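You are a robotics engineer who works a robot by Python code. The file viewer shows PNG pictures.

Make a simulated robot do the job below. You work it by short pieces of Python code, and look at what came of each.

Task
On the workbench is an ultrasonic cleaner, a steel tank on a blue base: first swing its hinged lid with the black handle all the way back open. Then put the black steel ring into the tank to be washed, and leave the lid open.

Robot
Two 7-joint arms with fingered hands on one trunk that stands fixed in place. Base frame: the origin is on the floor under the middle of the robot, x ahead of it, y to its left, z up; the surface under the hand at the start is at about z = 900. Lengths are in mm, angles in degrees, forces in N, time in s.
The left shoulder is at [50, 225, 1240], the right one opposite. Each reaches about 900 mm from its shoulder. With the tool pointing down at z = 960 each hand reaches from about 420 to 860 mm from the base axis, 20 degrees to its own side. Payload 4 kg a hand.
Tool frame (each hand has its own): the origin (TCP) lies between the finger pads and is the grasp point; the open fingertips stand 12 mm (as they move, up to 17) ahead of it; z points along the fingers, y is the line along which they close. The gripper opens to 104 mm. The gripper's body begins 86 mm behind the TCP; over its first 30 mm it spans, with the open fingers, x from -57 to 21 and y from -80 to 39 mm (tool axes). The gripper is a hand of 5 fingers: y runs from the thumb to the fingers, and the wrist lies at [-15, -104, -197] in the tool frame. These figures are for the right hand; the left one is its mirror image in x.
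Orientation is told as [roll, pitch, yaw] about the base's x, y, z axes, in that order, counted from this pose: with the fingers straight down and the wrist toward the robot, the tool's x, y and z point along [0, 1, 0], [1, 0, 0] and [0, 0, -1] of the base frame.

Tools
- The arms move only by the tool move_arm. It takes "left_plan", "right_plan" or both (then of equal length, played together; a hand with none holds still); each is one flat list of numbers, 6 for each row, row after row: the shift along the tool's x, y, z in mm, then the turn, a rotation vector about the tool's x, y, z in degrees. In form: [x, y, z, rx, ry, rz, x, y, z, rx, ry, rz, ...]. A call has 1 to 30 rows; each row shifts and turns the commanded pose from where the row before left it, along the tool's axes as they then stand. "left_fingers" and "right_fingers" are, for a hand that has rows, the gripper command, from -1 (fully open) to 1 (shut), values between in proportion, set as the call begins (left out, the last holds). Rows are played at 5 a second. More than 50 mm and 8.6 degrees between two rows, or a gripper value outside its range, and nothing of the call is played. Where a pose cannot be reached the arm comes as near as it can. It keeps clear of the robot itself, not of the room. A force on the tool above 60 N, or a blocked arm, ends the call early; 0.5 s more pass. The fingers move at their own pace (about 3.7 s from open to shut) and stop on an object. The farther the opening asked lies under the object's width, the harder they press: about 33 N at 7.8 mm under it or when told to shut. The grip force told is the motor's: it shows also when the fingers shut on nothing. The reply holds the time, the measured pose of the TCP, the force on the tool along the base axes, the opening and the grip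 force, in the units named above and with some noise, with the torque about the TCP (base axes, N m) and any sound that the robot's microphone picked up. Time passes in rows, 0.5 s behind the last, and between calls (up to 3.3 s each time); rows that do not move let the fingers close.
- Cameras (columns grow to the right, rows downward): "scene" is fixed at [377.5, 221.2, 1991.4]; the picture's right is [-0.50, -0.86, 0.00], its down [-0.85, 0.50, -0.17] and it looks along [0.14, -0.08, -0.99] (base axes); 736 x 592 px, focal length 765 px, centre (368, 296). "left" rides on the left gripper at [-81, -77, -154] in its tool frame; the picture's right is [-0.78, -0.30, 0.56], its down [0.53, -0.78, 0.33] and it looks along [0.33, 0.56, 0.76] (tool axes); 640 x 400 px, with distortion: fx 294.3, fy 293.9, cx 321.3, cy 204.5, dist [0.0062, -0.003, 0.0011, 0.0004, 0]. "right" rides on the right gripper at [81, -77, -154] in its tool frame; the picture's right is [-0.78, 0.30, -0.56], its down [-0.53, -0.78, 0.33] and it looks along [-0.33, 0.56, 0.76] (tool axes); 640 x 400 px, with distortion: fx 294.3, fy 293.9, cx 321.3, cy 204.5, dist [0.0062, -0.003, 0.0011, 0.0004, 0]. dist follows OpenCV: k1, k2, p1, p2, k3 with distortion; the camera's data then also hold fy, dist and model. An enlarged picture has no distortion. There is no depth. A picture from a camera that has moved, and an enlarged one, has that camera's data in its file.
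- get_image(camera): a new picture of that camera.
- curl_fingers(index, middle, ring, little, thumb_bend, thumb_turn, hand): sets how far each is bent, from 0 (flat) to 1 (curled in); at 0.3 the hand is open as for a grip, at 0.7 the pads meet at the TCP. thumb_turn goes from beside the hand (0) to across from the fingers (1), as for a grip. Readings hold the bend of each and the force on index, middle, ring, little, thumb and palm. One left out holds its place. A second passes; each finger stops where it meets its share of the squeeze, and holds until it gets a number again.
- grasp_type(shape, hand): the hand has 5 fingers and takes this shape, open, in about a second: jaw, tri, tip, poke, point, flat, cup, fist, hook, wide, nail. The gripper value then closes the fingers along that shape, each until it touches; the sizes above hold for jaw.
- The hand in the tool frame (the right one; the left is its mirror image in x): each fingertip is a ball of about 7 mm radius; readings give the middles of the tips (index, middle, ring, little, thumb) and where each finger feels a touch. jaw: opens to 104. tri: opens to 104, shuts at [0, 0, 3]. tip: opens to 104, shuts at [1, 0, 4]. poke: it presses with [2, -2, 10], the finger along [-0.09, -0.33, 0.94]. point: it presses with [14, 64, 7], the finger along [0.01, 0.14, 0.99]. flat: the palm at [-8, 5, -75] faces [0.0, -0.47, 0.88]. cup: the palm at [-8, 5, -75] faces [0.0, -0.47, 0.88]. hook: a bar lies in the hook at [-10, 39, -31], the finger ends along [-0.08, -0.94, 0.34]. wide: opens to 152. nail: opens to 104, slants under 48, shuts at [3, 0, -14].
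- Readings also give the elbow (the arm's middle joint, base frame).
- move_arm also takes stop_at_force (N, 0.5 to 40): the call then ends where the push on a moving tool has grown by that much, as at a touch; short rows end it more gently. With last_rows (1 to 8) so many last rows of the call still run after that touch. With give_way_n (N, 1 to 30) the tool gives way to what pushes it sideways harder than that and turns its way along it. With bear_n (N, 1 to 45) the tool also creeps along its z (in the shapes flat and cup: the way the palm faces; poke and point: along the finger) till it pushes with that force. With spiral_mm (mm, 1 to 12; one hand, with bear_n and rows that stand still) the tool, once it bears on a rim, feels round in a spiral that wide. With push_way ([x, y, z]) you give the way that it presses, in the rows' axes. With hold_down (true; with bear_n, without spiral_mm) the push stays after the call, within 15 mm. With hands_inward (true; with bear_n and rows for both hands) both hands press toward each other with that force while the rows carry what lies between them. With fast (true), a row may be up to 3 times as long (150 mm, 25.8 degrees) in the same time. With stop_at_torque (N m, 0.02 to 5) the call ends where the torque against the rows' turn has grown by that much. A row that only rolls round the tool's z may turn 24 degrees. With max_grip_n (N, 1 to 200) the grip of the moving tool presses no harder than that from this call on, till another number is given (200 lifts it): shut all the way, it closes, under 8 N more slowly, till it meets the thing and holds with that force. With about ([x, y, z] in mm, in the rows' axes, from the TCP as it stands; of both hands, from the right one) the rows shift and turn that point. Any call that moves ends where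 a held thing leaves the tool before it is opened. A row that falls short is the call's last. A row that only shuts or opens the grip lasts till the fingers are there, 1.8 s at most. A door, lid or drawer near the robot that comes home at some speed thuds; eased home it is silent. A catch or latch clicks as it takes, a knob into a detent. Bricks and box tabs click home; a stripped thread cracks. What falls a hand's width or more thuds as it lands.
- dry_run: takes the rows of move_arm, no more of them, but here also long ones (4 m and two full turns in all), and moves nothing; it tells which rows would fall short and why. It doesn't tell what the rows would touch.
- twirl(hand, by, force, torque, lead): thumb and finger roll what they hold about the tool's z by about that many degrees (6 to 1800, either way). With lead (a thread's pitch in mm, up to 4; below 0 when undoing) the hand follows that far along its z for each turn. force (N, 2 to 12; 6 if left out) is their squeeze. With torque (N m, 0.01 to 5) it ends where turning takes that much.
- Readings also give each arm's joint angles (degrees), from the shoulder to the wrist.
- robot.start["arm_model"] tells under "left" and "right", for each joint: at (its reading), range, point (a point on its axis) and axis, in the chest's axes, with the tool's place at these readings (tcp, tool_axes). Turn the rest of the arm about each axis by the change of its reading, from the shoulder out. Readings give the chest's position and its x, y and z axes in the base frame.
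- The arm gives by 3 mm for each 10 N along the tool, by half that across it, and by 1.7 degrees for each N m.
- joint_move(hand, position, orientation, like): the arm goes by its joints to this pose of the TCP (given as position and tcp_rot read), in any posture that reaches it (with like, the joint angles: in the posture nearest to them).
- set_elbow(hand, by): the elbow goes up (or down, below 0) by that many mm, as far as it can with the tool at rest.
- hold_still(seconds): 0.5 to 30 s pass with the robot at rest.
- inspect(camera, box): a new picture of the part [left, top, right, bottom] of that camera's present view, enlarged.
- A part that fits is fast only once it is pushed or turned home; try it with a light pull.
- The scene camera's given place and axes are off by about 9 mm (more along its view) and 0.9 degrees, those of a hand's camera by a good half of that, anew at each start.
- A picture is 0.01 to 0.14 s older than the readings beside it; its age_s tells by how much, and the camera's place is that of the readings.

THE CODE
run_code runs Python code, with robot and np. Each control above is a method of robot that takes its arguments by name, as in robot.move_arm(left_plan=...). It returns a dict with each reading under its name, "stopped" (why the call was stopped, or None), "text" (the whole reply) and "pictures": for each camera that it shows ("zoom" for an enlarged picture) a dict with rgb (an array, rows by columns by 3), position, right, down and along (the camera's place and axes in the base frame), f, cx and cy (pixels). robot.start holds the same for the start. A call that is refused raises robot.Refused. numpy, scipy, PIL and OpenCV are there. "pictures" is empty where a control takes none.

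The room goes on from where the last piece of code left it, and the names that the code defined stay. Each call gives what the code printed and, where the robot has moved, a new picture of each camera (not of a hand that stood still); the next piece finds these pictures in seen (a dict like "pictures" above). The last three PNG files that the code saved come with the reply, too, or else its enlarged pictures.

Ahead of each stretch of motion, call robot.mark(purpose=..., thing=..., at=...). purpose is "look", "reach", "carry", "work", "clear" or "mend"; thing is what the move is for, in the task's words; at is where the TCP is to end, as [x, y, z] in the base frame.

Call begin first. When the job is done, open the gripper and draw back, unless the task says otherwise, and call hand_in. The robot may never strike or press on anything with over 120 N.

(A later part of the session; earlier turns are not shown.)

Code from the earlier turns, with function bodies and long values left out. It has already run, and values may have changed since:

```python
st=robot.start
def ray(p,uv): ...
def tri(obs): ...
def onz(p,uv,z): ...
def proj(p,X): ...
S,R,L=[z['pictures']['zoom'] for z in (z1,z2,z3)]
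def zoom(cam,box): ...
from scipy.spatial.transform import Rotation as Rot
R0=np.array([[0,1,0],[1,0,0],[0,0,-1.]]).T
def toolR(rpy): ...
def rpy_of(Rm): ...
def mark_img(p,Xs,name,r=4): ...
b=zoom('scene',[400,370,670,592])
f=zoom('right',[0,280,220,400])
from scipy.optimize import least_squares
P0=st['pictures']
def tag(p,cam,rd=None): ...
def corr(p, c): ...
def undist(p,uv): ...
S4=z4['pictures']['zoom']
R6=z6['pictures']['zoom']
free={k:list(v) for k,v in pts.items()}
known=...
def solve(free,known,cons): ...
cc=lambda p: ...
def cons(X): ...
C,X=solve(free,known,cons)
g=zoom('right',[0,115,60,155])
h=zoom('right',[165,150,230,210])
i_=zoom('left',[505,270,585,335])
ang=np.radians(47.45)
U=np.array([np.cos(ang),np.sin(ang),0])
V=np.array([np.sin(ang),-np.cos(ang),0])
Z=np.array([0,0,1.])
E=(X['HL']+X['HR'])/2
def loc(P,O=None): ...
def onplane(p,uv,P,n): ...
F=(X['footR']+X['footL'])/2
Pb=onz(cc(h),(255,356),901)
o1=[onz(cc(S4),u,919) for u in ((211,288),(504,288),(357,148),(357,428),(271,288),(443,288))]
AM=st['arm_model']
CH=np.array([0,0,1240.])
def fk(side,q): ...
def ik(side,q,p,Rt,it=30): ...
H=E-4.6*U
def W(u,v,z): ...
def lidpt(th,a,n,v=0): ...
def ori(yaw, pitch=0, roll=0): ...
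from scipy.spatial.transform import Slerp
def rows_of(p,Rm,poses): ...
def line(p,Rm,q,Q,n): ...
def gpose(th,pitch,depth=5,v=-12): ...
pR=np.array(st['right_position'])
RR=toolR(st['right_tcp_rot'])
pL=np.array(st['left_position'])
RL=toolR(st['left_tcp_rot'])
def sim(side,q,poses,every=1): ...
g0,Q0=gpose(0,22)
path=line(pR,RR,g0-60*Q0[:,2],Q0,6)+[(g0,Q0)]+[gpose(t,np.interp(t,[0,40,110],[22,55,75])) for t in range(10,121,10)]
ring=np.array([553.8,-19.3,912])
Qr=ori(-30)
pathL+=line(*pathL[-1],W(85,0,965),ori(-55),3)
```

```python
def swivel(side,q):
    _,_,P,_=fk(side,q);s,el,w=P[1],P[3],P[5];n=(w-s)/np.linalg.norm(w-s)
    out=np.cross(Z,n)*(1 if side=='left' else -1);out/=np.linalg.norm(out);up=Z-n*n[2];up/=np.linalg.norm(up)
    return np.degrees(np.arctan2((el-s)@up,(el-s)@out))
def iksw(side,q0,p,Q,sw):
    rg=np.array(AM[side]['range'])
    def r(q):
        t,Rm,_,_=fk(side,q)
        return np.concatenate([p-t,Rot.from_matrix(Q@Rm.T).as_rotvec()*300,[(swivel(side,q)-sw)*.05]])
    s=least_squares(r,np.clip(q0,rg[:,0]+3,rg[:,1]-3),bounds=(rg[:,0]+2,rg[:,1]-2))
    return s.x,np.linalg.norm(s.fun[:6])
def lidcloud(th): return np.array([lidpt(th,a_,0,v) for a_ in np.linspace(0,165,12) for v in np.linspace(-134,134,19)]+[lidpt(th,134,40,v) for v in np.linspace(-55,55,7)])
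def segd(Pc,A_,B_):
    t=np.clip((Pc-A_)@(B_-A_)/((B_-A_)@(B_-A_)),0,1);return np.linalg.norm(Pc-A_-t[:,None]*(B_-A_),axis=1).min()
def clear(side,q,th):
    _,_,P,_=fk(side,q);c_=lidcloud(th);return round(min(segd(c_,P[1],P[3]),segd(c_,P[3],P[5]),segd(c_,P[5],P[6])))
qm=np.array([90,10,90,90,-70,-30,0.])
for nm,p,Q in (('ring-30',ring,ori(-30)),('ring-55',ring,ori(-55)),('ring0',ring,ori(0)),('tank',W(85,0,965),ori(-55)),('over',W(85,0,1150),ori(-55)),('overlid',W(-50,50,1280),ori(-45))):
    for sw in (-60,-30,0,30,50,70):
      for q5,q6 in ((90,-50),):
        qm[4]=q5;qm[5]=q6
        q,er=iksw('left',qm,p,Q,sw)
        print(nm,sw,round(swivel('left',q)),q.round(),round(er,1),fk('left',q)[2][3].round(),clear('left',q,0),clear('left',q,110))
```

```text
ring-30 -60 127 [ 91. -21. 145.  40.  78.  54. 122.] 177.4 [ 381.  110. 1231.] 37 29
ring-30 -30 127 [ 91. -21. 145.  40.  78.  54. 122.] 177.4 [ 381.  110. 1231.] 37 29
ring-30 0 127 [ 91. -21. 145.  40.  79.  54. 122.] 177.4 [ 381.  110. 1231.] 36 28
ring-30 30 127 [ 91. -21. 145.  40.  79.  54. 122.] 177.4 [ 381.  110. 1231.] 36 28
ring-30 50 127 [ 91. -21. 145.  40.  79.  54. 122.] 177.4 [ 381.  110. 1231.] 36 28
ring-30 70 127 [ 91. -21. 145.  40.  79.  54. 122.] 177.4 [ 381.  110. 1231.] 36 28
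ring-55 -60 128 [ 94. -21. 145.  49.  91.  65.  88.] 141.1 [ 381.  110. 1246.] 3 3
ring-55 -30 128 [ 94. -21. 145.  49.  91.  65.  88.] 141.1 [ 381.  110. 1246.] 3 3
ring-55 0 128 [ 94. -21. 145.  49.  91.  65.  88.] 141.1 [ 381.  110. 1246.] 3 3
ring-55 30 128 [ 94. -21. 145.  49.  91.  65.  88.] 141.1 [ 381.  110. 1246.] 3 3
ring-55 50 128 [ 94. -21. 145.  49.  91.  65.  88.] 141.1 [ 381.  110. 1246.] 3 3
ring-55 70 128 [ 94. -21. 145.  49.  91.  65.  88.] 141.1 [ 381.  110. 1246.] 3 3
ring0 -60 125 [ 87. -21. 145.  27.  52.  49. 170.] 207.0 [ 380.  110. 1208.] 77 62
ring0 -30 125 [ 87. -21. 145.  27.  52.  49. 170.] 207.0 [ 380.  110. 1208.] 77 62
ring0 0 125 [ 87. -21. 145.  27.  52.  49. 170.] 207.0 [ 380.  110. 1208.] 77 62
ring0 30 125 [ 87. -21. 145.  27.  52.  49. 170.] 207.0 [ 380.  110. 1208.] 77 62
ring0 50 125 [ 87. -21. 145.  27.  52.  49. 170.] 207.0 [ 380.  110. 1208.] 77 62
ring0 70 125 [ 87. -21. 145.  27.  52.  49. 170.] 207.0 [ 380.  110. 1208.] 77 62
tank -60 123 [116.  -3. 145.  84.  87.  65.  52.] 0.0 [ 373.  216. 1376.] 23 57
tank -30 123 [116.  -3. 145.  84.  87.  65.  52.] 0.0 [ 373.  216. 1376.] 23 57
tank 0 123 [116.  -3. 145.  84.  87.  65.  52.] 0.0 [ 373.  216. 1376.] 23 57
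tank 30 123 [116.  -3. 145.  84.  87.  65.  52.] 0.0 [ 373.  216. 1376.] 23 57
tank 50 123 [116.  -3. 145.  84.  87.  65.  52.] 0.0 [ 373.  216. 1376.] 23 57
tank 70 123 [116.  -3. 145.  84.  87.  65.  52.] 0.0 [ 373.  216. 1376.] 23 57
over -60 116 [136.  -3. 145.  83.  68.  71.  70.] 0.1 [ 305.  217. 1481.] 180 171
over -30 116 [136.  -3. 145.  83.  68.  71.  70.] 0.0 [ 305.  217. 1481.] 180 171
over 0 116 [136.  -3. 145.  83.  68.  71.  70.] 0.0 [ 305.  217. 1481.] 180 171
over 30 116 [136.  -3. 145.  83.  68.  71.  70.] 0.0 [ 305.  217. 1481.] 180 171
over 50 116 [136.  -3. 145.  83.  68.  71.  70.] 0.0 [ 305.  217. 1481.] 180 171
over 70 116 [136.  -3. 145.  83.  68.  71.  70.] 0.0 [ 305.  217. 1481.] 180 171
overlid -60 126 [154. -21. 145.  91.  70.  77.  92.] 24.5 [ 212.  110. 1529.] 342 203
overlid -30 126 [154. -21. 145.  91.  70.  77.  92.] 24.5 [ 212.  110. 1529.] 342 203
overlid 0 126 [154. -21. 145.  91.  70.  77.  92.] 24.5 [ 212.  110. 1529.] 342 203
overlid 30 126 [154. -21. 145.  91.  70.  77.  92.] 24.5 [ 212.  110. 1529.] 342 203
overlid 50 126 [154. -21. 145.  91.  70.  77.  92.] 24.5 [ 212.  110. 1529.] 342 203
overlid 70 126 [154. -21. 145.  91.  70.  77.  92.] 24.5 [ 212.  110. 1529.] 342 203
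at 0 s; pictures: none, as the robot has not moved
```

```python
qm=np.array([90,20,-90,90,90,-50,30.])
for nm,p,Q in (('ring-30',ring,ori(-30)),('ring-55',ring,ori(-55)),('ring0',ring,ori(0)),('tank',W(85,0,965),ori(-55)),('over',W(85,0,1150),ori(-55)),('overlid',W(-50,50,1280),ori(-45))):
    for sw in (-60,-30,0,20,35,50):
        q,er=iksw('left',qm,p,Q,sw)
        print(nm,sw,round(swivel('left',q)),q.round(),round(er,1),fk('left',q)[2][3].round(),clear('left',q,0),clear('left',q,110))
print(swivel('left',st['left_joint angles']),swivel('right',st['right_joint angles']))
for sw in (30,20,15,10,5,0,-10,-20):
    for seed in (qm,st['left_joint angles']):
        q,er=iksw('left',seed,pL,RL,sw);print(sw,round(swivel('left',q)),q.round(),round(er,1),fk('left',q)[2][3].round())
```

```text
ring-30 -60 -60 [ 36.   9. -41.  98.  22. -83.  17.] 0.0 [267. 265. 968.] 182 140
ring-30 -30 -30 [ 54.  22. -67.  98.  36. -72.  38.] 0.0 [ 325.  337. 1054.] 101 100
ring-30 0 0 [ 78.  25. -97.  98.  47. -56.  57.] 0.0 [ 369.  354. 1171.] 97 33
ring-30 20 20 [  93.   21. -116.   98.   51.  -44.   70.] 0.0 [ 384.  332. 1251.] 147 9
ring-30 35 35 [ 103.   15. -130.   98.   51.  -35.   82.] 0.0 [ 387.  299. 1305.] 171 39
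ring-30 50 50 [ 111.    7. -141.   98.   48.  -26.   96.] 0.0 [ 382.  254. 1350.] 183 67
ring-55 -60 -60 [ 38.  10. -38.  93.  40. -80. -11.] 0.0 [277. 273. 977.] 145 112
ring-55 -30 -30 [ 55.  23. -64.  93.  55. -64.   5.] 0.0 [ 325.  347. 1059.] 87 86
ring-55 0 0 [ 78.  27. -95.  93.  68. -44.  18.] 0.0 [ 363.  367. 1171.] 90 26
ring-55 20 20 [  93.   23. -116.   93.   75.  -30.   25.] 0.0 [ 379.  347. 1248.] 127 3
ring-55 35 35 [ 102.   18. -130.   93.   80.  -19.   31.] 0.0 [ 383.  316. 1300.] 140 15
ring-55 50 50 [ 110.   10. -142.   93.   82.   -8.   39.] 0.0 [ 382.  273. 1343.] 145 36
ring0 -60 -60 [ 37.   4. -47.  97.   3. -94.  47.] 0.0 [272. 237. 969.] 213 183
ring0 -30 -30 [ 56.  16. -71.  97.  23. -89.  70.] 0.0 [ 337.  302. 1054.] 109 109
ring0 0 0 [ 79.  18. -98.  97.  40. -77.  89.] 0.0 [ 382.  313. 1171.] 104 32
ring0 20 20 [  93.   14. -116.   97.   49.  -66.  101.] 0.0 [ 394.  289. 1250.] 168 12
ring0 35 35 [ 103.    8. -128.   97.   55.  -57.  109.] 0.0 [ 393.  257. 1304.] 204 64
ring0 50 50 [ 111.    0. -139.   97.   59.  -47.  117.] 0.0 [ 383.  213. 1349.] 219 104
tank -60 -60 [ 38.  32.  -8.  84.  62. -93. -43.] 0.0 [ 249.  408. 1017.] 23 73
tank -30 -30 [ 48.  50. -37.  84.  84. -74. -37.] 0.0 [ 234.  485. 1094.] 23 106
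tank 0 0 [ 77.  60. -84.  84. 107. -53. -39.] 0.0 [ 239.  517. 1199.] 23 120
tank 20 20 [ 102.   57. -120.   84.  127.  -41.  -48.] 0.0 [ 254.  509. 1271.] 23 120
tank 35 35 [ 114.   50. -142.   84.  148.  -34.  -60.] 0.0 [ 269.  487. 1320.] 23 120
tank 50 38 [ 116.   49. -145.   84.  152.  -33.  -63.] 0.0 [ 272.  482. 1328.] 23 120
over -60 -60 [  61.   36.  -14.   83.   71. -106.  -31.] 0.0 [ 309.  427. 1118.] 143 113
over -30 -30 [ 74.  53. -47.  83.  94. -86. -28.] 0.0 [ 269.  495. 1193.] 180 157
over 0 0 [107.  59. -97.  83. 118. -67. -34.] 0.0 [ 240.  514. 1296.] 180 178
over 20 20 [ 128.   54. -130.   83.  137.  -56.  -43.] 0.0 [ 231.  498. 1366.] 180 183
over 35 31 [ 136.   48. -145.   83.  150.  -51.  -51.] 0.0 [ 230.  478. 1403.] 180 183
over 50 31 [ 136.   48. -145.   83.  150.  -51.  -51.] 0.0 [ 230.  478. 1403.] 180 183
overlid -60 -56 [  78.   28.  -24.   95.   72. -113.    5.] 0.0 [ 360.  382. 1194.] 143 65
overlid -30 -30 [ 92.  43. -51.  95.  90. -94.   8.] 0.0 [ 317.  451. 1262.] 244 136
overlid 0 0 [121.  50. -93.  95. 110. -72.   4.] 0.0 [ 258.  478. 1365.] 343 195
overlid 20 20 [ 142.   45. -122.   95.  127.  -58.   -4.] 0.0 [ 219.  461. 1436.] 350 195
overlid 35 35 [ 152.   38. -140.   95.  143.  -50.  -14.] 0.0 [ 195.  431. 1484.] 350 195
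overlid 50 40 [ 155.   35. -145.   95.  149.  -48.  -18.] 0.0 [ 188.  417. 1499.] 350 195
4.579743091232732 -1.855833530477061
30 -2 [ 168.   62. -132.   95.   96.  -92.   44.] 0.0 [ 100.  528. 1409.]
30 30 [  6. 138.  11.  95. 119. -69.  36.] 0.0 [  40.  457. 1503.]
20 -2 [ 168.   62. -132.   95.   96.  -92.   44.] 0.0 [ 100.  528. 1409.]
20 20 [  4. 131.  19.  95. 111. -76.  40.] 0.0 [  54.  485. 1475.]
15 -2 [ 168.   62. -132.   95.   96.  -92.   44.] 0.0 [ 100.  528. 1409.]
15 15 [  2. 128.  25.  95. 108. -79.  41.] 0.0 [  62.  497. 1461.]
10 -2 [ 168.   62. -132.   95.   96.  -92.   44.] 0.0 [ 100.  528. 1409.]
10 10 [ -1. 124.  30.  95. 104. -83.  42.] 0.0 [  72.  508. 1446.]
5 -2 [ 168.   62. -132.   95.   96.  -92.   44.] 0.0 [  99.  528. 1409.]
5 5 [ -5. 121.  37.  95. 101. -87.  43.] 0.0 [  82.  517. 1431.]
0 -2 [ 168.   62. -132.   95.   96.  -92.   44.] 0.0 [  99.  528. 1409.]
0 0 [-10. 119.  44.  95.  98. -90.  43.] 0.0 [  94.  525. 1416.]
-10 -10 [ 158.   66. -117.   95.   91.  -98.   44.] 0.0 [ 120.  536. 1385.]
-10 -10 [-22. 114.  63.  95.  91. -98.  44.] 0.0 [ 120.  536. 1385.]
-20 -20 [ 140.   68.  -94.   95.   84. -106.   44.] 0.0 [ 149.  541. 1356.]
-20 -20 [ -40.  112.   86.   95.   84. -106.   44.] 0.0 [ 149.  541. 1356.]
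at 0 s; pictures: none, as the robot has not moved
```

```python
q0=np.array(st['left_joint angles'])
via=np.array([535,120,1200.]);Qv=ori(-20)
for sw in (0,15):
    q1,er=iksw('left',qm,via,Qv,sw);print(q1.round(),er)
    for s in np.linspace(0,1,11):
        q=q0+(q1-q0)*s;t,Rm,P,_=fk('left',q)
        print(t.round(),rpy_of(Rm).round(),'el',P[3].round(),'wr',P[5].round(),'cam',(t+Rm@[-81,-77,-154]).round(),round(segd(t[None],pL,via)))
for p,Q in ((W(170,-210,1190),ori(-45)),(W(190,-190,1200),ori(-45))):
    for sw in (-10,0,15):
        q,er=iksw('left',qm,p,Q,sw);print(p.round(),q.round(),er,fk('left',q)[2][3].round())
```

```text
[109.  45. -86. 109.  82. -76.  47.] 7.57479875944264e-13
[ 462.  433. 1375.] [ 0.  0. 23.] el [  84.  518. 1429.] wr [ 361.  406. 1572.] cam [ 423.  328. 1529.] 1
[ 442.  487. 1345.] [-6.  1. 28.] el [  53.  542. 1389.] wr [ 337.  471. 1542.] cam [ 407.  395. 1508.] 65
[ 434.  515. 1303.] [-12.   3.  30.] el [  39.  560. 1342.] wr [ 326.  516. 1499.] cam [ 400.  440. 1474.] 113
[ 442.  515. 1257.] [-17.   6.  29.] el [  43.  571. 1294.] wr [ 332.  538. 1451.] cam [ 405.  459. 1435.] 145
[ 462.  489. 1218.] [-22.   8.  25.] el [  65.  575. 1253.] wr [ 354.  534. 1408.] cam [ 422.  450. 1400.] 164
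[ 490.  439. 1192.] [-25.   8.  18.] el [ 101.  572. 1223.] wr [ 385.  506. 1378.] cam [ 444.  415. 1375.] 163
[ 516.  374. 1180.] [-26.   8.  11.] el [ 146.  561. 1209.] wr [ 419.  456. 1364.] cam [ 465.  358. 1363.] 143
[ 535.  301. 1180.] [-24.   6.   2.] el [ 194.  544. 1213.] wr [ 445.  390. 1365.] cam [ 476.  286. 1361.] 109
[ 543.  228. 1187.] [-19.   3.  -6.] el [ 239.  520. 1236.] wr [ 458.  315. 1375.] cam [ 474.  208. 1363.] 69
[ 541.  166. 1195.] [-11.   1. -14.] el [ 275.  491. 1274.] wr [ 456.  239. 1388.] cam [ 458.  134. 1363.] 30
[ 535.  120. 1200.] [ -0.   0. -20.] el [ 298.  458. 1325.] wr [ 442.  170. 1397.] cam [ 435.   70. 1354.] 0
[ 125.   44. -107.  109.   89.  -63.   48.] 4.370943664250895e-13
[ 462.  433. 1375.] [ 0.  0. 23.] el [  84.  518. 1429.] wr [ 361.  406. 1572.] cam [ 423.  328. 1529.] 1
[ 443.  489. 1344.] [-7.  1. 28.] el [  49.  543. 1388.] wr [ 335.  476. 1540.] cam [ 406.  400. 1508.] 67
[ 437.  515. 1299.] [-14.   3.  30.] el [  34.  561. 1338.] wr [ 324.  523. 1492.] cam [ 399.  446. 1473.] 114
[ 450.  508. 1253.] [-21.   6.  28.] el [  41.  572. 1290.] wr [ 333.  543. 1441.] cam [ 406.  463. 1433.] 144
[ 476.  471. 1216.] [-27.   7.  23.] el [  67.  575. 1250.] wr [ 360.  534. 1397.] cam [ 426.  447. 1398.] 157
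[ 506.  410. 1195.] [-30.   7.  15.] el [ 108.  571. 1225.] wr [ 396.  497. 1369.] cam [ 451.  403. 1377.] 148
[ 531.  335. 1189.] [-31.   6.   7.] el [ 156.  559. 1221.] wr [ 431.  438. 1360.] cam [ 471.  337. 1369.] 119
[ 543.  257. 1192.] [-28.   4.  -2.] el [ 204.  540. 1238.] wr [ 454.  366. 1366.] cam [ 478.  260. 1371.] 80
[ 544.  188. 1197.] [-21.   2. -10.] el [ 243.  516. 1275.] wr [ 462.  290. 1378.] cam [ 470.  182. 1372.] 41
[ 539.  140. 1199.] [-12.   0. -16.] el [ 267.  486. 1327.] wr [ 456.  222. 1390.] cam [ 453.  116. 1367.] 13
[ 535.  120. 1200.] [ -0.   0. -20.] el [ 271.  453. 1388.] wr [ 442.  170. 1397.] cam [ 435.   70. 1354.] 0
[ 496.  510. 1190.] [ 126.   79. -108.   78.  119.  -82.  -44.] 1.1754336943672103e-12 [ 120.  566. 1284.]
[ 496.  510. 1190.] [ 150.   76. -140.   78.  127.  -76.  -48.] 7.860168400317075e-13 [ 112.  561. 1317.]
[ 496.  510. 1190.] [ 154.   75. -145.   78.  129.  -75.  -49.] 0.010585592294947193 [ 110.  560. 1325.]
[ 525.  511. 1200.] [ 119.   74. -101.   71.  119.  -83.  -46.] 1.0404606908374694e-11 [ 150.  557. 1291.]
[ 525.  511. 1200.] [ 137.   72. -127.   71.  127.  -78.  -49.] 2.419365395671373e-12 [ 142.  553. 1322.]
[ 525.  511. 1200.] [ 148.   68. -145.   71.  136.  -74.  -53.] 0.004082913329473576 [ 138.  546. 1351.]
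at 0 s; pictures: none, as the robot has not moved
```

```python
def show(r,side):
    print('stopped',r['stopped'],'t',r['clock'])
    for k in ('position','tcp_rot','ft_force','ft_torque','width','finger_force','finger forces','fingertips','joint angles','elbow'):print(k,r.get(side+'_'+k))
    print('swivel',round(swivel(side,r[side+'_joint angles'])))
    print([ (k,r[k]) for k in r if k not in st and k!='pictures'])
robot.mark(purpose='reach',thing='black steel ring',at=[550,-26,919])
via=np.array([535,120,1215.])
q1,er=iksw('left',qm,via,Qv,8)
r=robot.joint_move(hand='left',position=via.tolist(),orientation=[0,0,-20],like=[float(x) for x in q1])
print(r['text'])
```

```text
clock: 4.7
left_position: [534.1, 119.3, 1215.5]
left_tcp_rot: [0.0, -0.1, -19.9]
left_ft_force: [-0.5, 1.3, 0.2]
left_ft_torque: [0.01, 0.0, -0.03]
left_width: 103.5
left_finger_force: 0.0
left_shape: jaw
left_bend: [0.3, 0.3, 0.3, 0.3, 0.3, 0.97]
left_finger forces: [0.0, 0.0, 0.0, 0.0, 0.1, 0.1]
left_fingertips: [[-6.2, 57.8, 2.6], [10.9, 58.2, 4.2], [28.1, 60.7, -0.4], [43.0, 56.1, -19.0], [-0.2, -59.3, 1.8]]
left_joint angles: [116.3, 44.6, -93.1, 108.3, 86.1, -72.3, 47.2]
left_elbow: [286.2, 454.0, 1356.5]
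right_position: [491.0, -0.2, 1420.1]
right_tcp_rot: [0.1, 0.0, 22.7]
right_ft_force: [-0.9, 0.2, -0.9]
right_ft_torque: [-0.02, -0.01, -0.05]
right_width: 103.8
right_finger_force: 0.1
right_shape: jaw
right_bend: [0.3, 0.3, 0.3, 0.3, 0.3, 0.97]
right_finger forces: [0.0, 0.1, 0.0, 0.0, 0.0, 0.0]
right_fingertips: [[6.4, 57.8, 4.0], [-10.8, 59.1, 4.2], [-27.8, 58.7, 0.6], [-42.5, 57.1, -19.2], [0.3, -59.1, 2.5]]
right_joint angles: [123.4, 18.7, -69.4, 81.6, 91.9, -97.8, 45.1]
right_elbow: [328.5, -317.8, 1431.8]
chest position: [-0.6, 0.2, 1240.9]
chest axes: [[1.0, 0.0, 0.0], [0.0, 1.0, 0.0], [0.0, 0.0, 1.0]]
at 5 s; pictures: scene, left
```

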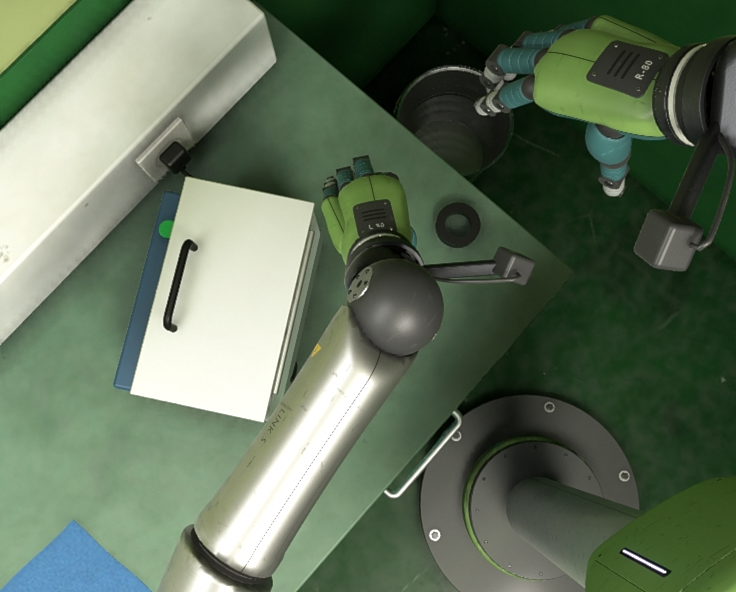

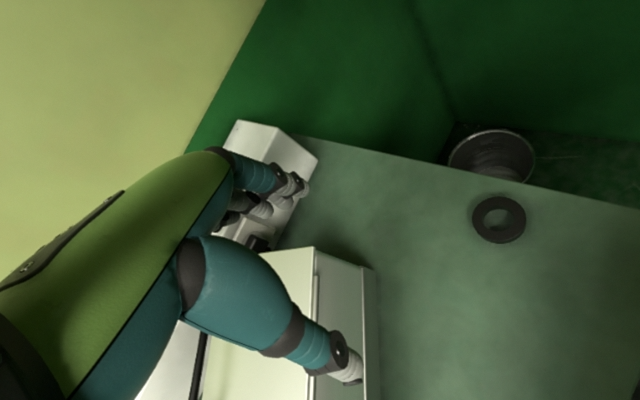

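```python
def zm(cam,box):
    p=zoom(cam,box);p['cam']=cam;return p
Lv=dict(seen['left']);Lv['cam']='left'
L1=zm('left',[455,185,545,255])
print(proj(cc(L1),X['ring']),proj(cc(Lv),X['HR']))
def gw(w): return float(1-2*w/104)
def ease(n,ramp=2):
    w=np.array([min(1,(i+1)/(ramp+1),(n-i)/(ramp+1)) for i in range(n)]);return np.cumsum(w)/w.sum()
def curve(ctrl,Ra,Rb,n,ramp=2,rot_end=1.0):
    from scipy.special import comb
    ctrl=np.array(ctrl,float);k=len(ctrl)-1;t=np.linspace(0,1,400)
    B=sum(comb(k,i)*(t**i*(1-t)**(k-i))[:,None]*ctrl[i] for i in range(k+1))
    s=np.concatenate([[0],np.cumsum(np.linalg.norm(np.diff(B,axis=0),axis=1))]);s/=s[-1]
    sl=Slerp([0,1],Rot.from_matrix([Ra,Rb]))
    return [(np.array([np.interp(x,s,B[:,j]) for j in range(3)]),sl(min(1,x/rot_end)).as_matrix()) for x in ease(n,ramp)]
def cur(r,side): return np.array(r[side+'_position']),toolR(r[side+'_tcp_rot'])
Qr=ori(-25)
gp=np.array([553.8,-19.3,919])-8*Qr[:,0]
p,Rm=cur(r,'left')
path=curve([p,[gp[0],gp[1],1140],[gp[0],gp[1],965]],Rm,Qr,10)
sim('left',r['left_joint angles'],path,5)
print(robot.dry_run(left_plan=rows_of(p,Rm,path+[(gp,Qr)]))['text'])
r=robot.move_arm(left_plan=rows_of(p,Rm,path),left_fingers=gw(86));show(r,'left')
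L2=zm('left',[280,200,480,340]);mark_img(cc(L2),[X['ring']],'a.png');mark_img(cc(L1),[X['ring']],'b.png')
```

```text
[296.36225704 185.71316564] [311.46749556 245.75361983]
[ 546.    9. 1113.] [107.  29. -99. 106.  72. -65.  61.] el [ 353.  376. 1331.] wr [ 456.   62. 1310.] 0.0
[550. -27. 965.] [  93.   22. -107.  101.   54.  -56.   70.] el [ 381.  339. 1254.] wr [ 462.   31. 1162.] 0.0
every row is in reach
left fingertips at the last pose, as now bent (base frame): [[601.0, -56.0, 915.0], [609.0, -41.0, 914.0], [617.0, -26.0, 918.0], [621.0, -11.0, 937.0], [497.0, -1.0, 916.0]]
stopped None t 7.1
position [551.4, -25.7, 963.3]
tcp_rot [0.2, 0.3, -25.1]
ft_force [0.6, 0.0, -0.7]
ft_torque [0.03, -0.02, 0.0]
width 84.9
finger_force 0.2
finger forces [0.0, 0.0, 0.0, 0.0, 0.1, 0.0]
fingertips [[-5.6, 50.0, 3.4], [11.0, 49.8, 3.9], [26.8, 51.2, 0.2], [41.8, 49.2, -15.1], [0.4, -50.0, 3.1]]
joint angles [92.8, 22.1, -106.7, 101.0, 54.0, -56.1, 69.1]
elbow [380.4, 338.2, 1252.1]
swivel 12
[("left joints allow a turn about the tool's z of", [190.0, -140.0])]
at 7 s; pictures: scene, left, a.png, b.png
```

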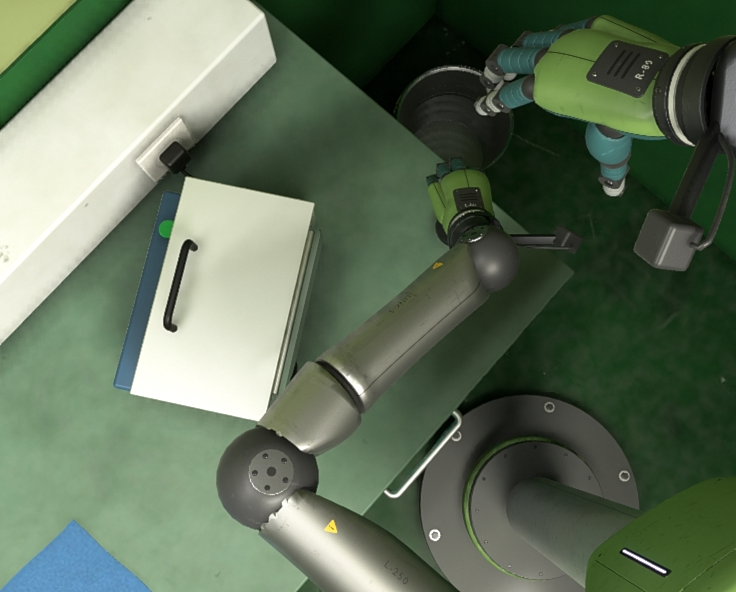

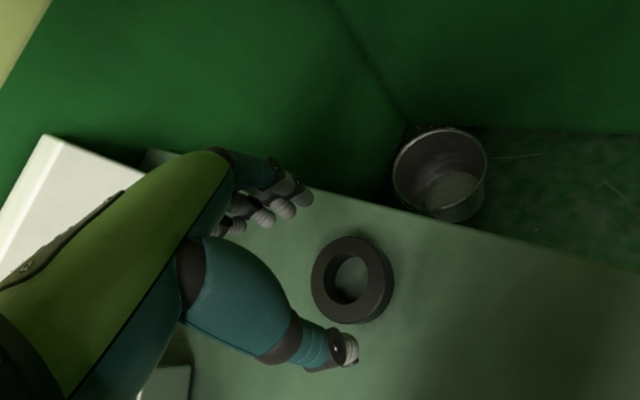

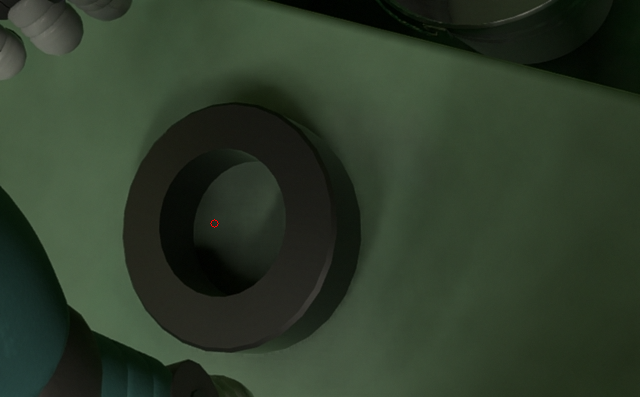

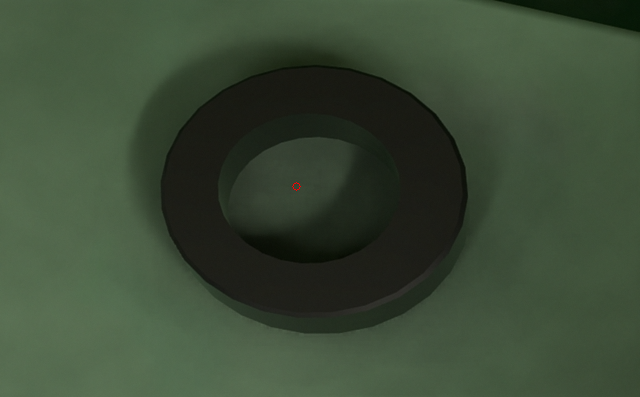

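```python
free['ring']+= [(L1,(306.5,187)),(L2,(221,220))]
free['HR']+=[(Lv,(314,246))]
C,X=solve(free,known,cons)
for k in C:print(k,C[k].round(2))
for k in X:print(k,X[k].round(1))
zt=X['ring'][2]
top=[onz(cc(L2),u,zt) for u in ((123,235),(230,103),(331,220),(220,349))];print([round(np.linalg.norm(t[:2]-X['ring'][:2]),1) for t in top])
for zz in (896,899,902,905):print(zz,[round(np.linalg.norm(onz(cc(L2),u,zz)[:2]-X['ring'][:2]),1) for u in ((360,230),(330,316))])
```

```text
scene [-4.92  1.1   3.   -0.48 -0.34  0.45]
right [-0.97  4.73 -0.04 -0.13  0.38 -0.38]
left [ 4.43  0.15  6.42  0.04 -0.15 -0.24]
FR [ 748.5  274.4 1082.8]
FL [ 549.9  457.3 1082.8]
HL [ 441.   338.3 1082.9]
HR [ 639.2  155.4 1082.9]
footR [ 665.1  308.6 1083. ]
footL [ 591.3  377.1 1082.9]
hingeR [ 610.6  175.9 1082.2]
hingeL [ 462.3  311.1 1082.1]
topR [ 661.   309.7 1121.5]
topL [ 590.7  375.6 1115.7]
ring [554.  -20.1 916.4]
tcorner [ 412.2 -130.3  899.3]
bolt [234.6  68.9  29.8]
screw1 [121.3  72.8 115.9]
screw2 [140.9  -0.  115.9]
spot [ 808.7  409.4 1017.2]
ductc [912.8  80.3 900.3]
[np.float64(31.7), np.float64(31.6), np.float64(30.3), np.float64(31.0)]
896 [np.float64(29.7), np.float64(30.2)]
899 [np.float64(30.9), np.float64(31.1)]
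902 [np.float64(32.0), np.float64(32.0)]
905 [np.float64(33.2), np.float64(33.1)]
at 7 s; pictures: none, as the robot has not moved
```

```python
gp=np.array([554,-20.1,914])-8*Qr[:,0]
robot.mark(purpose='reach',thing='black steel ring',at=gp.tolist())
p,Rm=cur(r,'left')
pc,Rc=path[-1]
p=(p+pc)/2
path=curve([p,gp],Rc,Qr,4,ramp=1)
r=robot.move_arm(left_plan=rows_of(p,Rc,path));show(r,'left')
if r['stopped'] is None and abs(r['left_ft_force'][2])<5:
    r=robot.move_arm(left_plan=[0]*6,left_fingers=gw(45),max_grip_n=20);show(r,'left')
```

```text
stopped None t 8.4
position [549.8, -28.2, 913.7]
tcp_rot [0.2, 0.3, -25.1]
ft_force [-0.4, 0.5, -0.4]
ft_torque [0.0, -0.01, 0.01]
width 84.9
finger_force 0.0
finger forces [0.0, 0.0, 0.0, 0.1, 0.0, 0.0]
fingertips [[-5.6, 50.0, 3.4], [11.0, 49.8, 3.9], [26.8, 51.2, 0.2], [41.8, 49.2, -15.1], [0.4, -50.0, 3.1]]
joint angles [87.8, 20.9, -108.8, 98.6, 47.8, -53.7, 71.7]
elbow [382.3, 331.9, 1220.5]
swivel 12
[("left joints allow a turn about the tool's z of", [30.0, -140.0])]
stopped None t 9.9
position [550.0, -28.2, 913.5]
tcp_rot [0.2, 0.2, -25.1]
ft_force [0.1, -0.2, 0.4]
ft_torque [0.0, -0.04, 0.03]
width 52.7
finger_force 19.4
finger forces [11.7, 6.4, 1.3, 0.0, 19.3, 0.1]
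fingertips [[-6.1, 34.2, 3.5], [11.7, 35.1, 3.5], [27.7, 28.6, 0.3], [42.2, 29.2, -12.0], [0.1, -36.2, 3.5]]
joint angles [87.7, 20.9, -108.7, 98.6, 47.7, -53.7, 71.7]
elbow [383.6, 331.3, 1221.5]
swivel 12
[('left_mean force', [-0.4, -0.13, 0.21]), ('left_touch', [[-6.3, 30.4, 4.2], [10.3, 31.3, 3.7], [24.9, 24.0, 0.2], None, [-1.0, -31.5, 2.7]]), ('right_mean force', [-0.11, 0.1, 0.19]), ("left joints allow a turn about the tool's z of", [30.0, -140.0])]
at 10 s; pictures: scene, left
```

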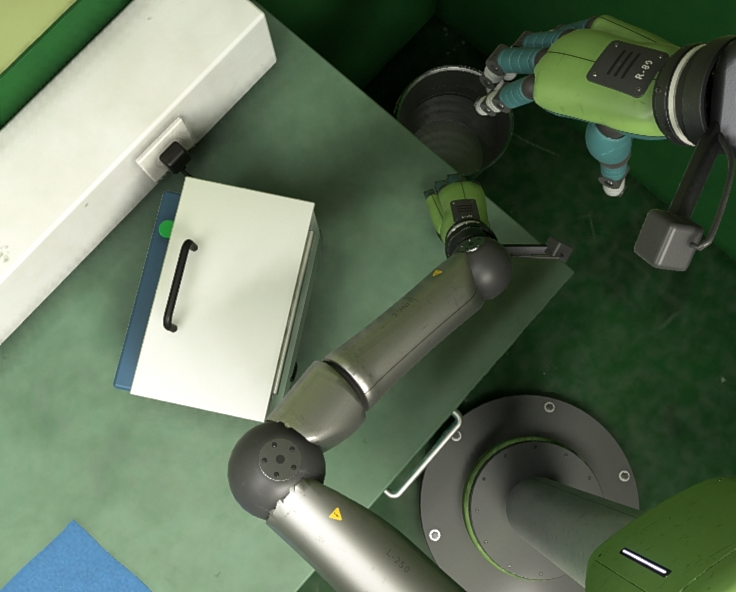

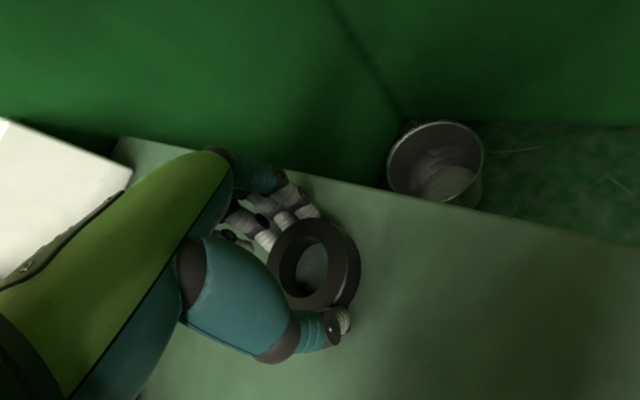

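```python
E=(X['HL']+X['HR'])/2;H=E-4.6*U;H[2]=1081.5
print(H)
p,Rm=cur(r,'left')
wait=W(190,-195,1180);Qw=ori(-45)
path=curve([p,p+[0,0,250],[535,0,1225],[530,330,1190],wait],Rm,Qw,20,ramp=3)
box=np.array([W(u,v,1084) for u in np.linspace(0,165,12) for v in np.linspace(-134,134,19)]+[W(134,v,1125) for v in np.linspace(-55,55,9)])
hp=np.array([[x,y,z] for x in (-30,58) for y in (-50,55) for z in (14,-60)])
print([round(min(np.linalg.norm(box-(q+Q@h_),axis=1).min() for h_ in hp)) for q,Q in path])
sim('left',r['left_joint angles'],path,2)
dr=robot.dry_run(left_plan=rows_of(p,Rm,path))['text'];print(dr)
assert 'every row' in dr and min(min(np.linalg.norm(box-(q+Q@h_),axis=1).min() for h_ in hp) for q,Q in path)>35
robot.mark(purpose='carry',thing='black steel ring',at=wait.tolist())
r=robot.move_arm(left_plan=rows_of(p,Rm,path));show(r,'left')
```

```text
[ 536.96154264  243.43086716 1081.5       ]
[181, 169, 155, 145, 143, 128, 114, 98, 88, 89, 93, 95, 75, 57, 51, 61, 63, 76, 83, 83]
[550. -28. 946.] [  91.   22. -107.  100.   52.  -55.   69.] el [ 383.  336. 1240.] wr [ 463.   30. 1144.] 0.0
[ 549.  -24. 1022.] [  99.   24. -104.  103.   63.  -57.   63.] el [ 375.  350. 1285.] wr [ 464.   38. 1220.] 0.0
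[ 545.    0. 1105.] [ 106.   29. -100.  105.   75.  -60.   53.] el [ 354.  376. 1327.] wr [ 463.   65. 1303.] 0.0
[ 540.   63. 1163.] [111.  39. -96. 107.  85. -63.  40.] el [ 317.  428. 1342.] wr [ 461.  131. 1361.] 0.0
[ 536.  146. 1186.] [113.  51. -94. 108.  93. -64.  25.] el [ 269.  483. 1330.] wr [ 459.  218. 1384.] 0.0
[ 532.  233. 1192.] [112.  62. -93. 106. 100. -67.   9.] el [ 221.  523. 1309.] wr [ 458.  308. 1390.] 0.0
[ 529.  320. 1191.] [111.  70. -92. 100. 106. -70.  -8.] el [ 180.  547. 1290.] wr [ 458.  398. 1389.] 0.0
[ 526.  407. 1187.] [110.  75. -91.  91. 111. -75. -25.] el [ 153.  558. 1278.] wr [ 458.  488. 1384.] 0.0
[ 523.  483. 1182.] [109.  77. -91.  79. 115. -80. -40.] el [ 145.  561. 1273.] wr [ 459.  566. 1379.] 0.0
[ 522.  515. 1180.] [109.  76. -91.  73. 116. -83. -46.] el [ 147.  560. 1274.] wr [ 459.  600. 1377.] 0.0
every row is in reach
left fingertips at the last pose, as now bent (base frame): [[542.0, 489.0, 1174.0], [555.0, 501.0, 1174.0], [563.0, 517.0, 1178.0], [573.0, 527.0, 1190.0], [497.0, 543.0, 1175.0]]
stopped None t 14.4
position [523.7, 518.3, 1177.9]
tcp_rot [-0.1, 0.0, -45.1]
ft_force [0.7, -0.2, -3.2]
ft_torque [-0.02, -0.01, 0.0]
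width 51.5
finger_force 20.3
finger forces [10.9, 6.3, 2.1, 0.0, 18.6, 0.0]
fingertips [[-6.0, 33.3, 4.0], [11.7, 35.1, 3.5], [27.1, 28.7, 0.4], [42.2, 29.2, -12.0], [1.3, -36.3, 3.1]]
joint angles [108.0, 76.0, -89.8, 71.9, 116.1, -83.0, -46.5]
elbow [150.1, 558.8, 1273.2]
swivel -12
[('left_touch', [[-5.4, 28.8, 3.4], [10.6, 30.9, 3.8], [25.3, 25.4, -0.6], None, [0.0, -32.2, 2.1]]), ("left joints allow a turn about the tool's z of", [50.0, -190.0])]
at 14 s; pictures: scene, left
```

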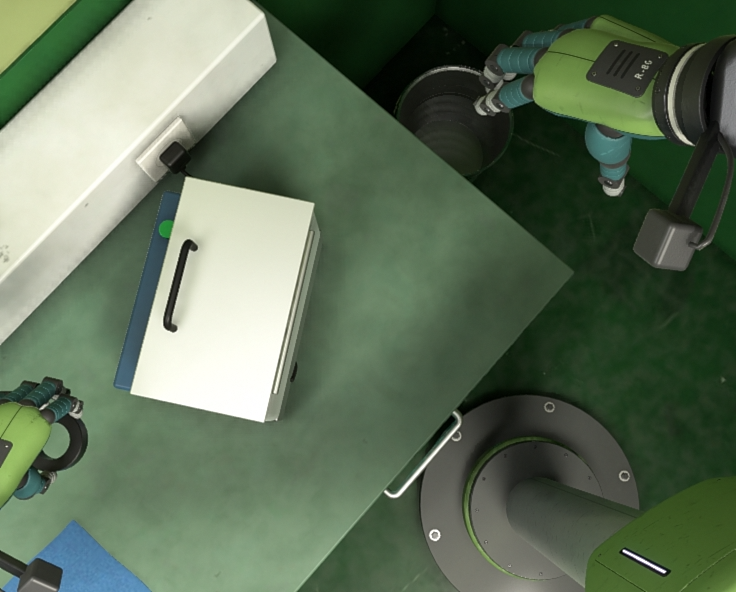

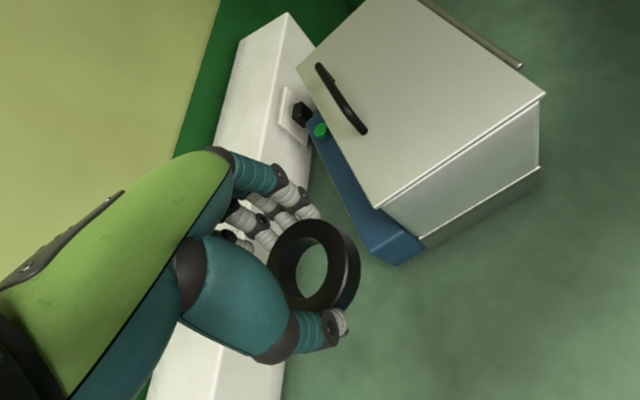

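```python
rL=r
L3=zm('left',[285,45,395,150]);mark_img(cc(L3),[X['FR'],X['footR'],X['footL']],'a.png')
L4=zm('left',[360,45,570,230]);mark_img(cc(L4),[X['FL'],X['HL'],X['hingeL']],'b.png')
S5=zm('scene',[0,360,150,510]);p,Rm=cur(r,'left');mark_img(cc(S5),[p+Rm@np.array(t) for t in r['left_fingertips']],'c.png')
print([proj(cc(L3),X[k]).round() for k in ('FR','footR','footL')],[proj(cc(L4),X[k]).round() for k in ('FL','HL','hingeL')])
```

```text
[array([150.,  94.]), array([287., 152.]), array([407., 338.])] [array([123., 355.]), array([487., 107.]), array([436.,  52.])]
at 14 s; pictures: a.png, b.png, c.png
```

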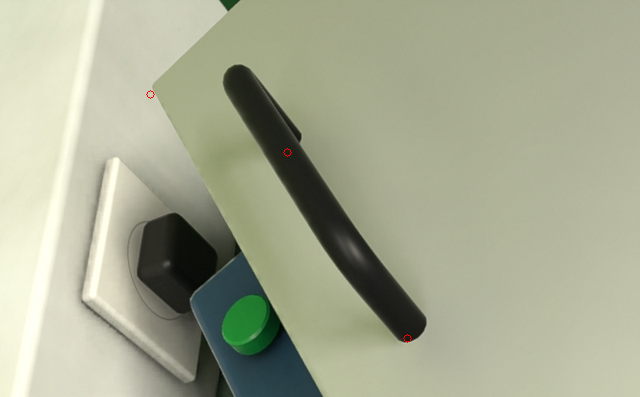

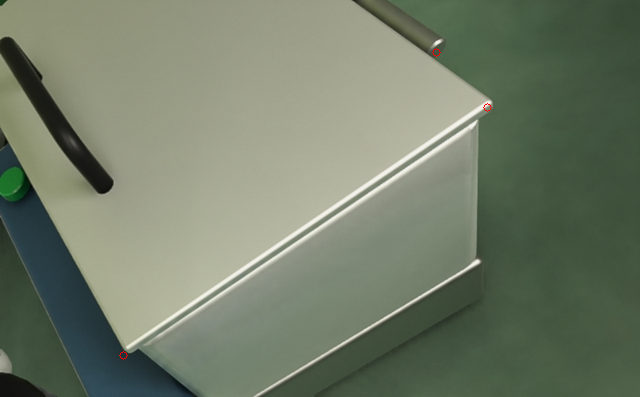

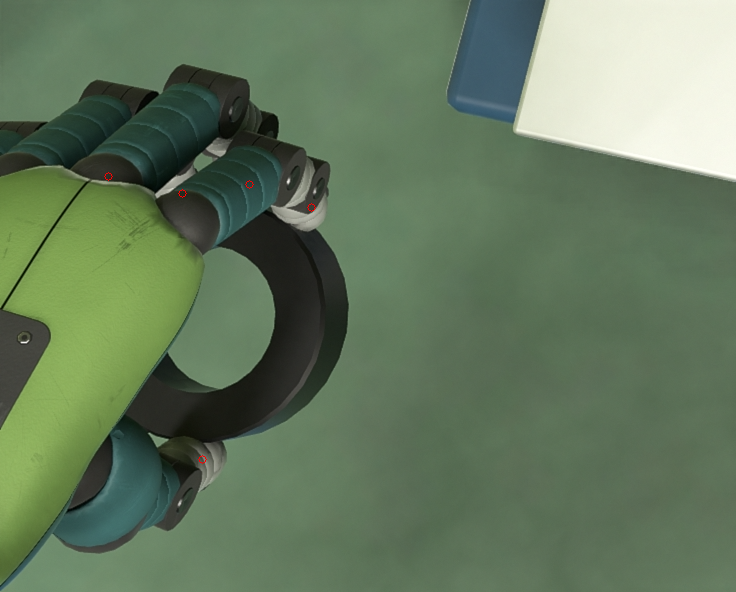

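```python
free['FR']+=[(L3,(152,86))];free['footL']+=[(L3,(410,326))];free['FL']+=[(L4,(125,349))];free['HL']+=[(L4,(490,101))];free['hingeL']+=[(L4,(438,48))]
p,Rm=cur(rL,'left')
known+=[(S5,(302,206),p+Rm@np.array(rL['left_fingertips'][0]),1.5),(S5,(201,462),p+Rm@np.array(rL['left_fingertips'][4]),1.5)]
C,X=solve(free,known,cons)
for k in C:print(k,C[k].round(2))
E=(X['HL']+X['HR'])/2;print(E)
for k in ('FR','FL','HL','HR','footR','footL','hingeR','hingeL'):print(k,loc(X[k]))
print('hingeL',loc(tri([(cc(g),(290,215)),(cc(i_),(334,188)),(cc(S),(481,497)),(cc(L4),(438,48))])[0]))
F=(X['footR']+X['footL'])/2
for uv in ((160,119),(300,169),(450,222)):print('bar',loc(onplane(cc(R6),uv,F,U)))
for uv in ((262,120),(310,202)):print('bar',loc(onplane(cc(L3),uv,F,U)))
for uv in ((146,346),(475,124),(476,262)):print('side',loc(onplane(cc(L4),uv,E-130*V,V)))
```

```text
scene [-4.76  0.19  4.71 -0.57 -0.3   0.43]
right [-0.77  4.55 -0.36 -0.17  0.32 -0.41]
left [ 3.8   0.08  5.89 -0.06 -0.01 -0.28]
[ 538.66304427  246.13585253 1085.06755154]
FR [ 160.6  134.2 1084.8]
FL [ 160.9 -134.4 1085.1]
HL [ 4.0000e-01 -1.3430e+02  1.0851e+03]
HR [-4.0000e-01  1.3430e+02  1.0851e+03]
footR [ 129.6   50.1 1085.2]
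footL [ 129.7  -50.  1085.5]
hingeR [  -4.4   99.6 1084. ]
hingeL [  -5.  -100.4 1083.4]
hingeL [  -4.8 -100.  1083. ]
bar [ 129.6  -36.4 1121. ]
bar [ 129.6   -4.4 1120.5]
bar [ 129.6   32.8 1120.2]
bar [ 129.6   21.3 1119. ]
bar [ 129.6  -37.7 1132.3]
side [ 154.9 -130.  1069. ]
side [   2.4 -130.  1069.5]
side [ 8.000e-01 -1.300e+02  9.444e+02]
at 14 s; pictures: none, as the robot has not moved
```

```python
H=E-4.7*U;H[2]=1083.2
def gpose(th,pitch,depth=4,v=-8):
    Q=ori(47.45,pitch);return lidpt(th,134.3,37,v)+depth*Q[:,2],Q
g0,Q0=gpose(0,25)
p,Rm=cur(r,'right')
pre=g0-30*Q0[:,2]
path=curve([p,g0-170*Q0[:,2],pre],Rm,Q0,13,ramp=2,rot_end=.9)+[(g0-s*Q0[:,2],Q0) for s in (18,7,0)]
qq=sim('right',r['right_joint angles'],path,4)
dr=robot.dry_run(right_plan=rows_of(p,Rm,path))['text'];print(dr)
assert 'every row' in dr
robot.mark(purpose='reach',thing='black handle of the lid',at=g0.tolist())
r=robot.move_arm(right_plan=rows_of(p,Rm,path),right_fingers=gw(36));show(r,'right');print(g0,rpy_of(Q0))
L5=zm('left',[285,30,425,150])
R7=zm('right',[250,190,400,330])
```

```text
[ 522.  107. 1362.] [117.  10. -72.  82.  82. -83.  47.] el [ 358. -267. 1402.] wr [ 420.   26. 1543.] 0.0
[ 566.  241. 1269.] [106.  -3. -79.  74.  67. -62.  46.] el [ 383. -188. 1342.] wr [ 456.  124. 1425.] 0.0
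[ 609.  334. 1156.] [ 94. -15. -86.  57.  57. -40.  41.] el [ 382. -115. 1265.] wr [ 500.  193. 1291.] 0.0
[ 622.  348. 1117.] [ 90. -19. -88.  50.  56. -36.  39.] el [ 375.  -94. 1243.] wr [ 512.  207. 1251.] 0.1
every row is in reach
right fingertips at the last pose, as now bent (base frame): [[653.0, 392.0, 1137.0], [666.0, 381.0, 1137.0], [678.0, 368.0, 1140.0], [682.0, 351.0, 1157.0], [585.0, 309.0, 1089.0]]
stopped None t 18.0
position [621.2, 347.8, 1114.0]
tcp_rot [0.0, -24.9, 47.4]
ft_force [0.3, 0.6, -0.1]
ft_torque [0.0, 0.03, -0.02]
width 36.8
finger_force 0.0
finger forces [0.0, 0.0, 0.0, 0.0, 0.0, 0.0]
fingertips [[6.8, 24.8, 3.6], [-11.6, 25.9, 4.1], [-27.3, 27.0, 0.4], [-44.0, 28.2, -12.5], [0.1, -25.4, 2.9]]
joint angles [92.4, -18.8, -92.3, 50.2, 58.7, -34.0, 40.7]
elbow [374.6, -95.6, 1252.2]
swivel 4
[('left_touch', [[-5.7, 28.3, 4.6], [10.3, 29.6, 3.6], [23.9, 24.3, -0.6], None, [-0.6, -32.3, 2.7]]), ("right joints allow a turn about the tool's z of", [20.0, -10.0])]
[ 621.55254024  348.26576868 1116.57476885] [  0.   -25.    47.45]
at 18 s; pictures: scene, right, 038_zoom.png, 039_zoom.png
```

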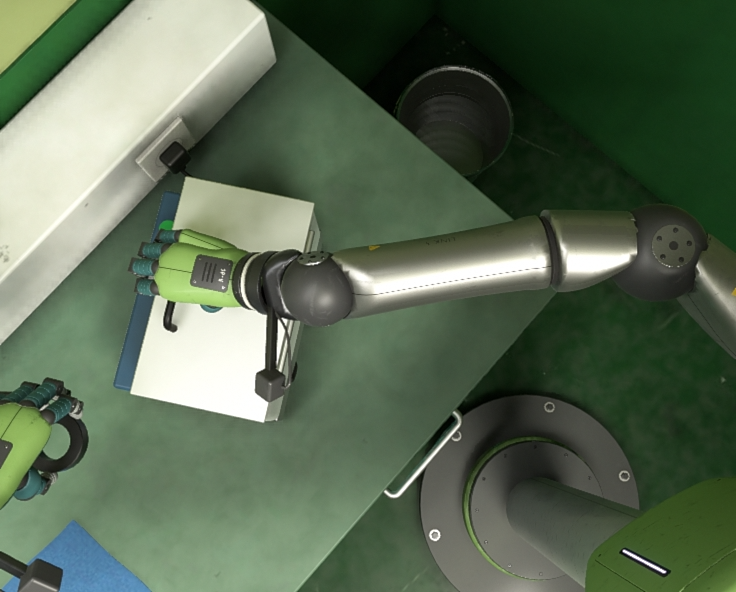

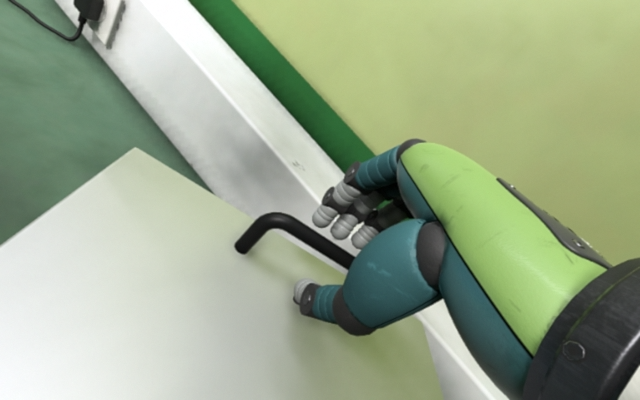

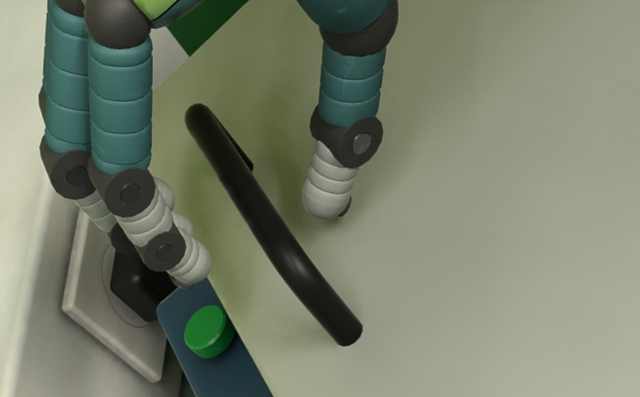

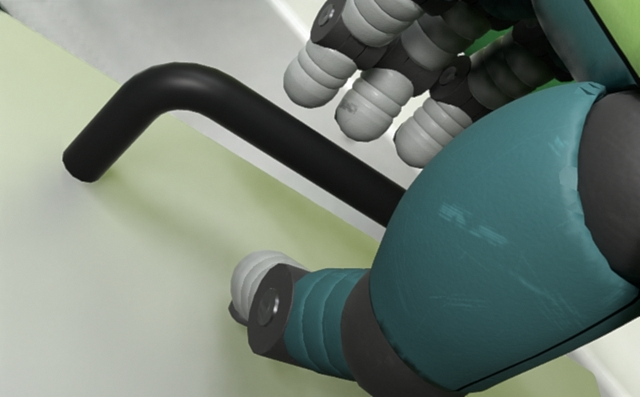

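```python
r=robot.move_arm(right_plan=[0]*6,right_fingers=1,max_grip_n=12);show(r,'right')
L5=zm('left',[285,30,425,150])
R7=zm('right',[250,190,400,330])
```

```text
stopped None t 20.3
position [621.0, 348.7, 1114.0]
tcp_rot [-0.1, -24.9, 47.5]
ft_force [0.7, 0.5, 0.1]
ft_torque [-0.08, -0.12, 0.11]
width 0.0
finger_force 12.2
finger forces [5.2, 1.7, 1.2, 4.2, 10.1, 0.0]
fingertips [[5.7, 4.8, 2.8], [-11.2, 1.7, 4.0], [-27.1, 6.7, -0.1], [-42.9, 8.0, -11.8], [-0.8, -6.1, 1.8]]
joint angles [92.4, -18.8, -92.4, 50.0, 58.8, -33.9, 40.4]
elbow [374.6, -95.6, 1252.2]
swivel 4
[('left_mean force', [0.0, -0.1, -2.79]), ('left_touch', [[-6.0, 29.6, 4.0], [10.8, 30.0, 3.8], [24.4, 24.0, 0.7], None, [-0.1, -32.0, 3.0]]), ('right_mean force', [0.53, 0.79, -0.01]), ('right_touch', [[5.6, 3.8, -3.3], [-9.9, 2.3, -3.2], [-26.7, 2.9, -5.3], [-42.8, 4.1, -9.8], [0.4, -3.7, -4.8]]), ("right joints allow a turn about the tool's z of", [20.0, -10.0])]
at 20 s; pictures: scene, right, 042_zoom.png, 043_zoom.png
```

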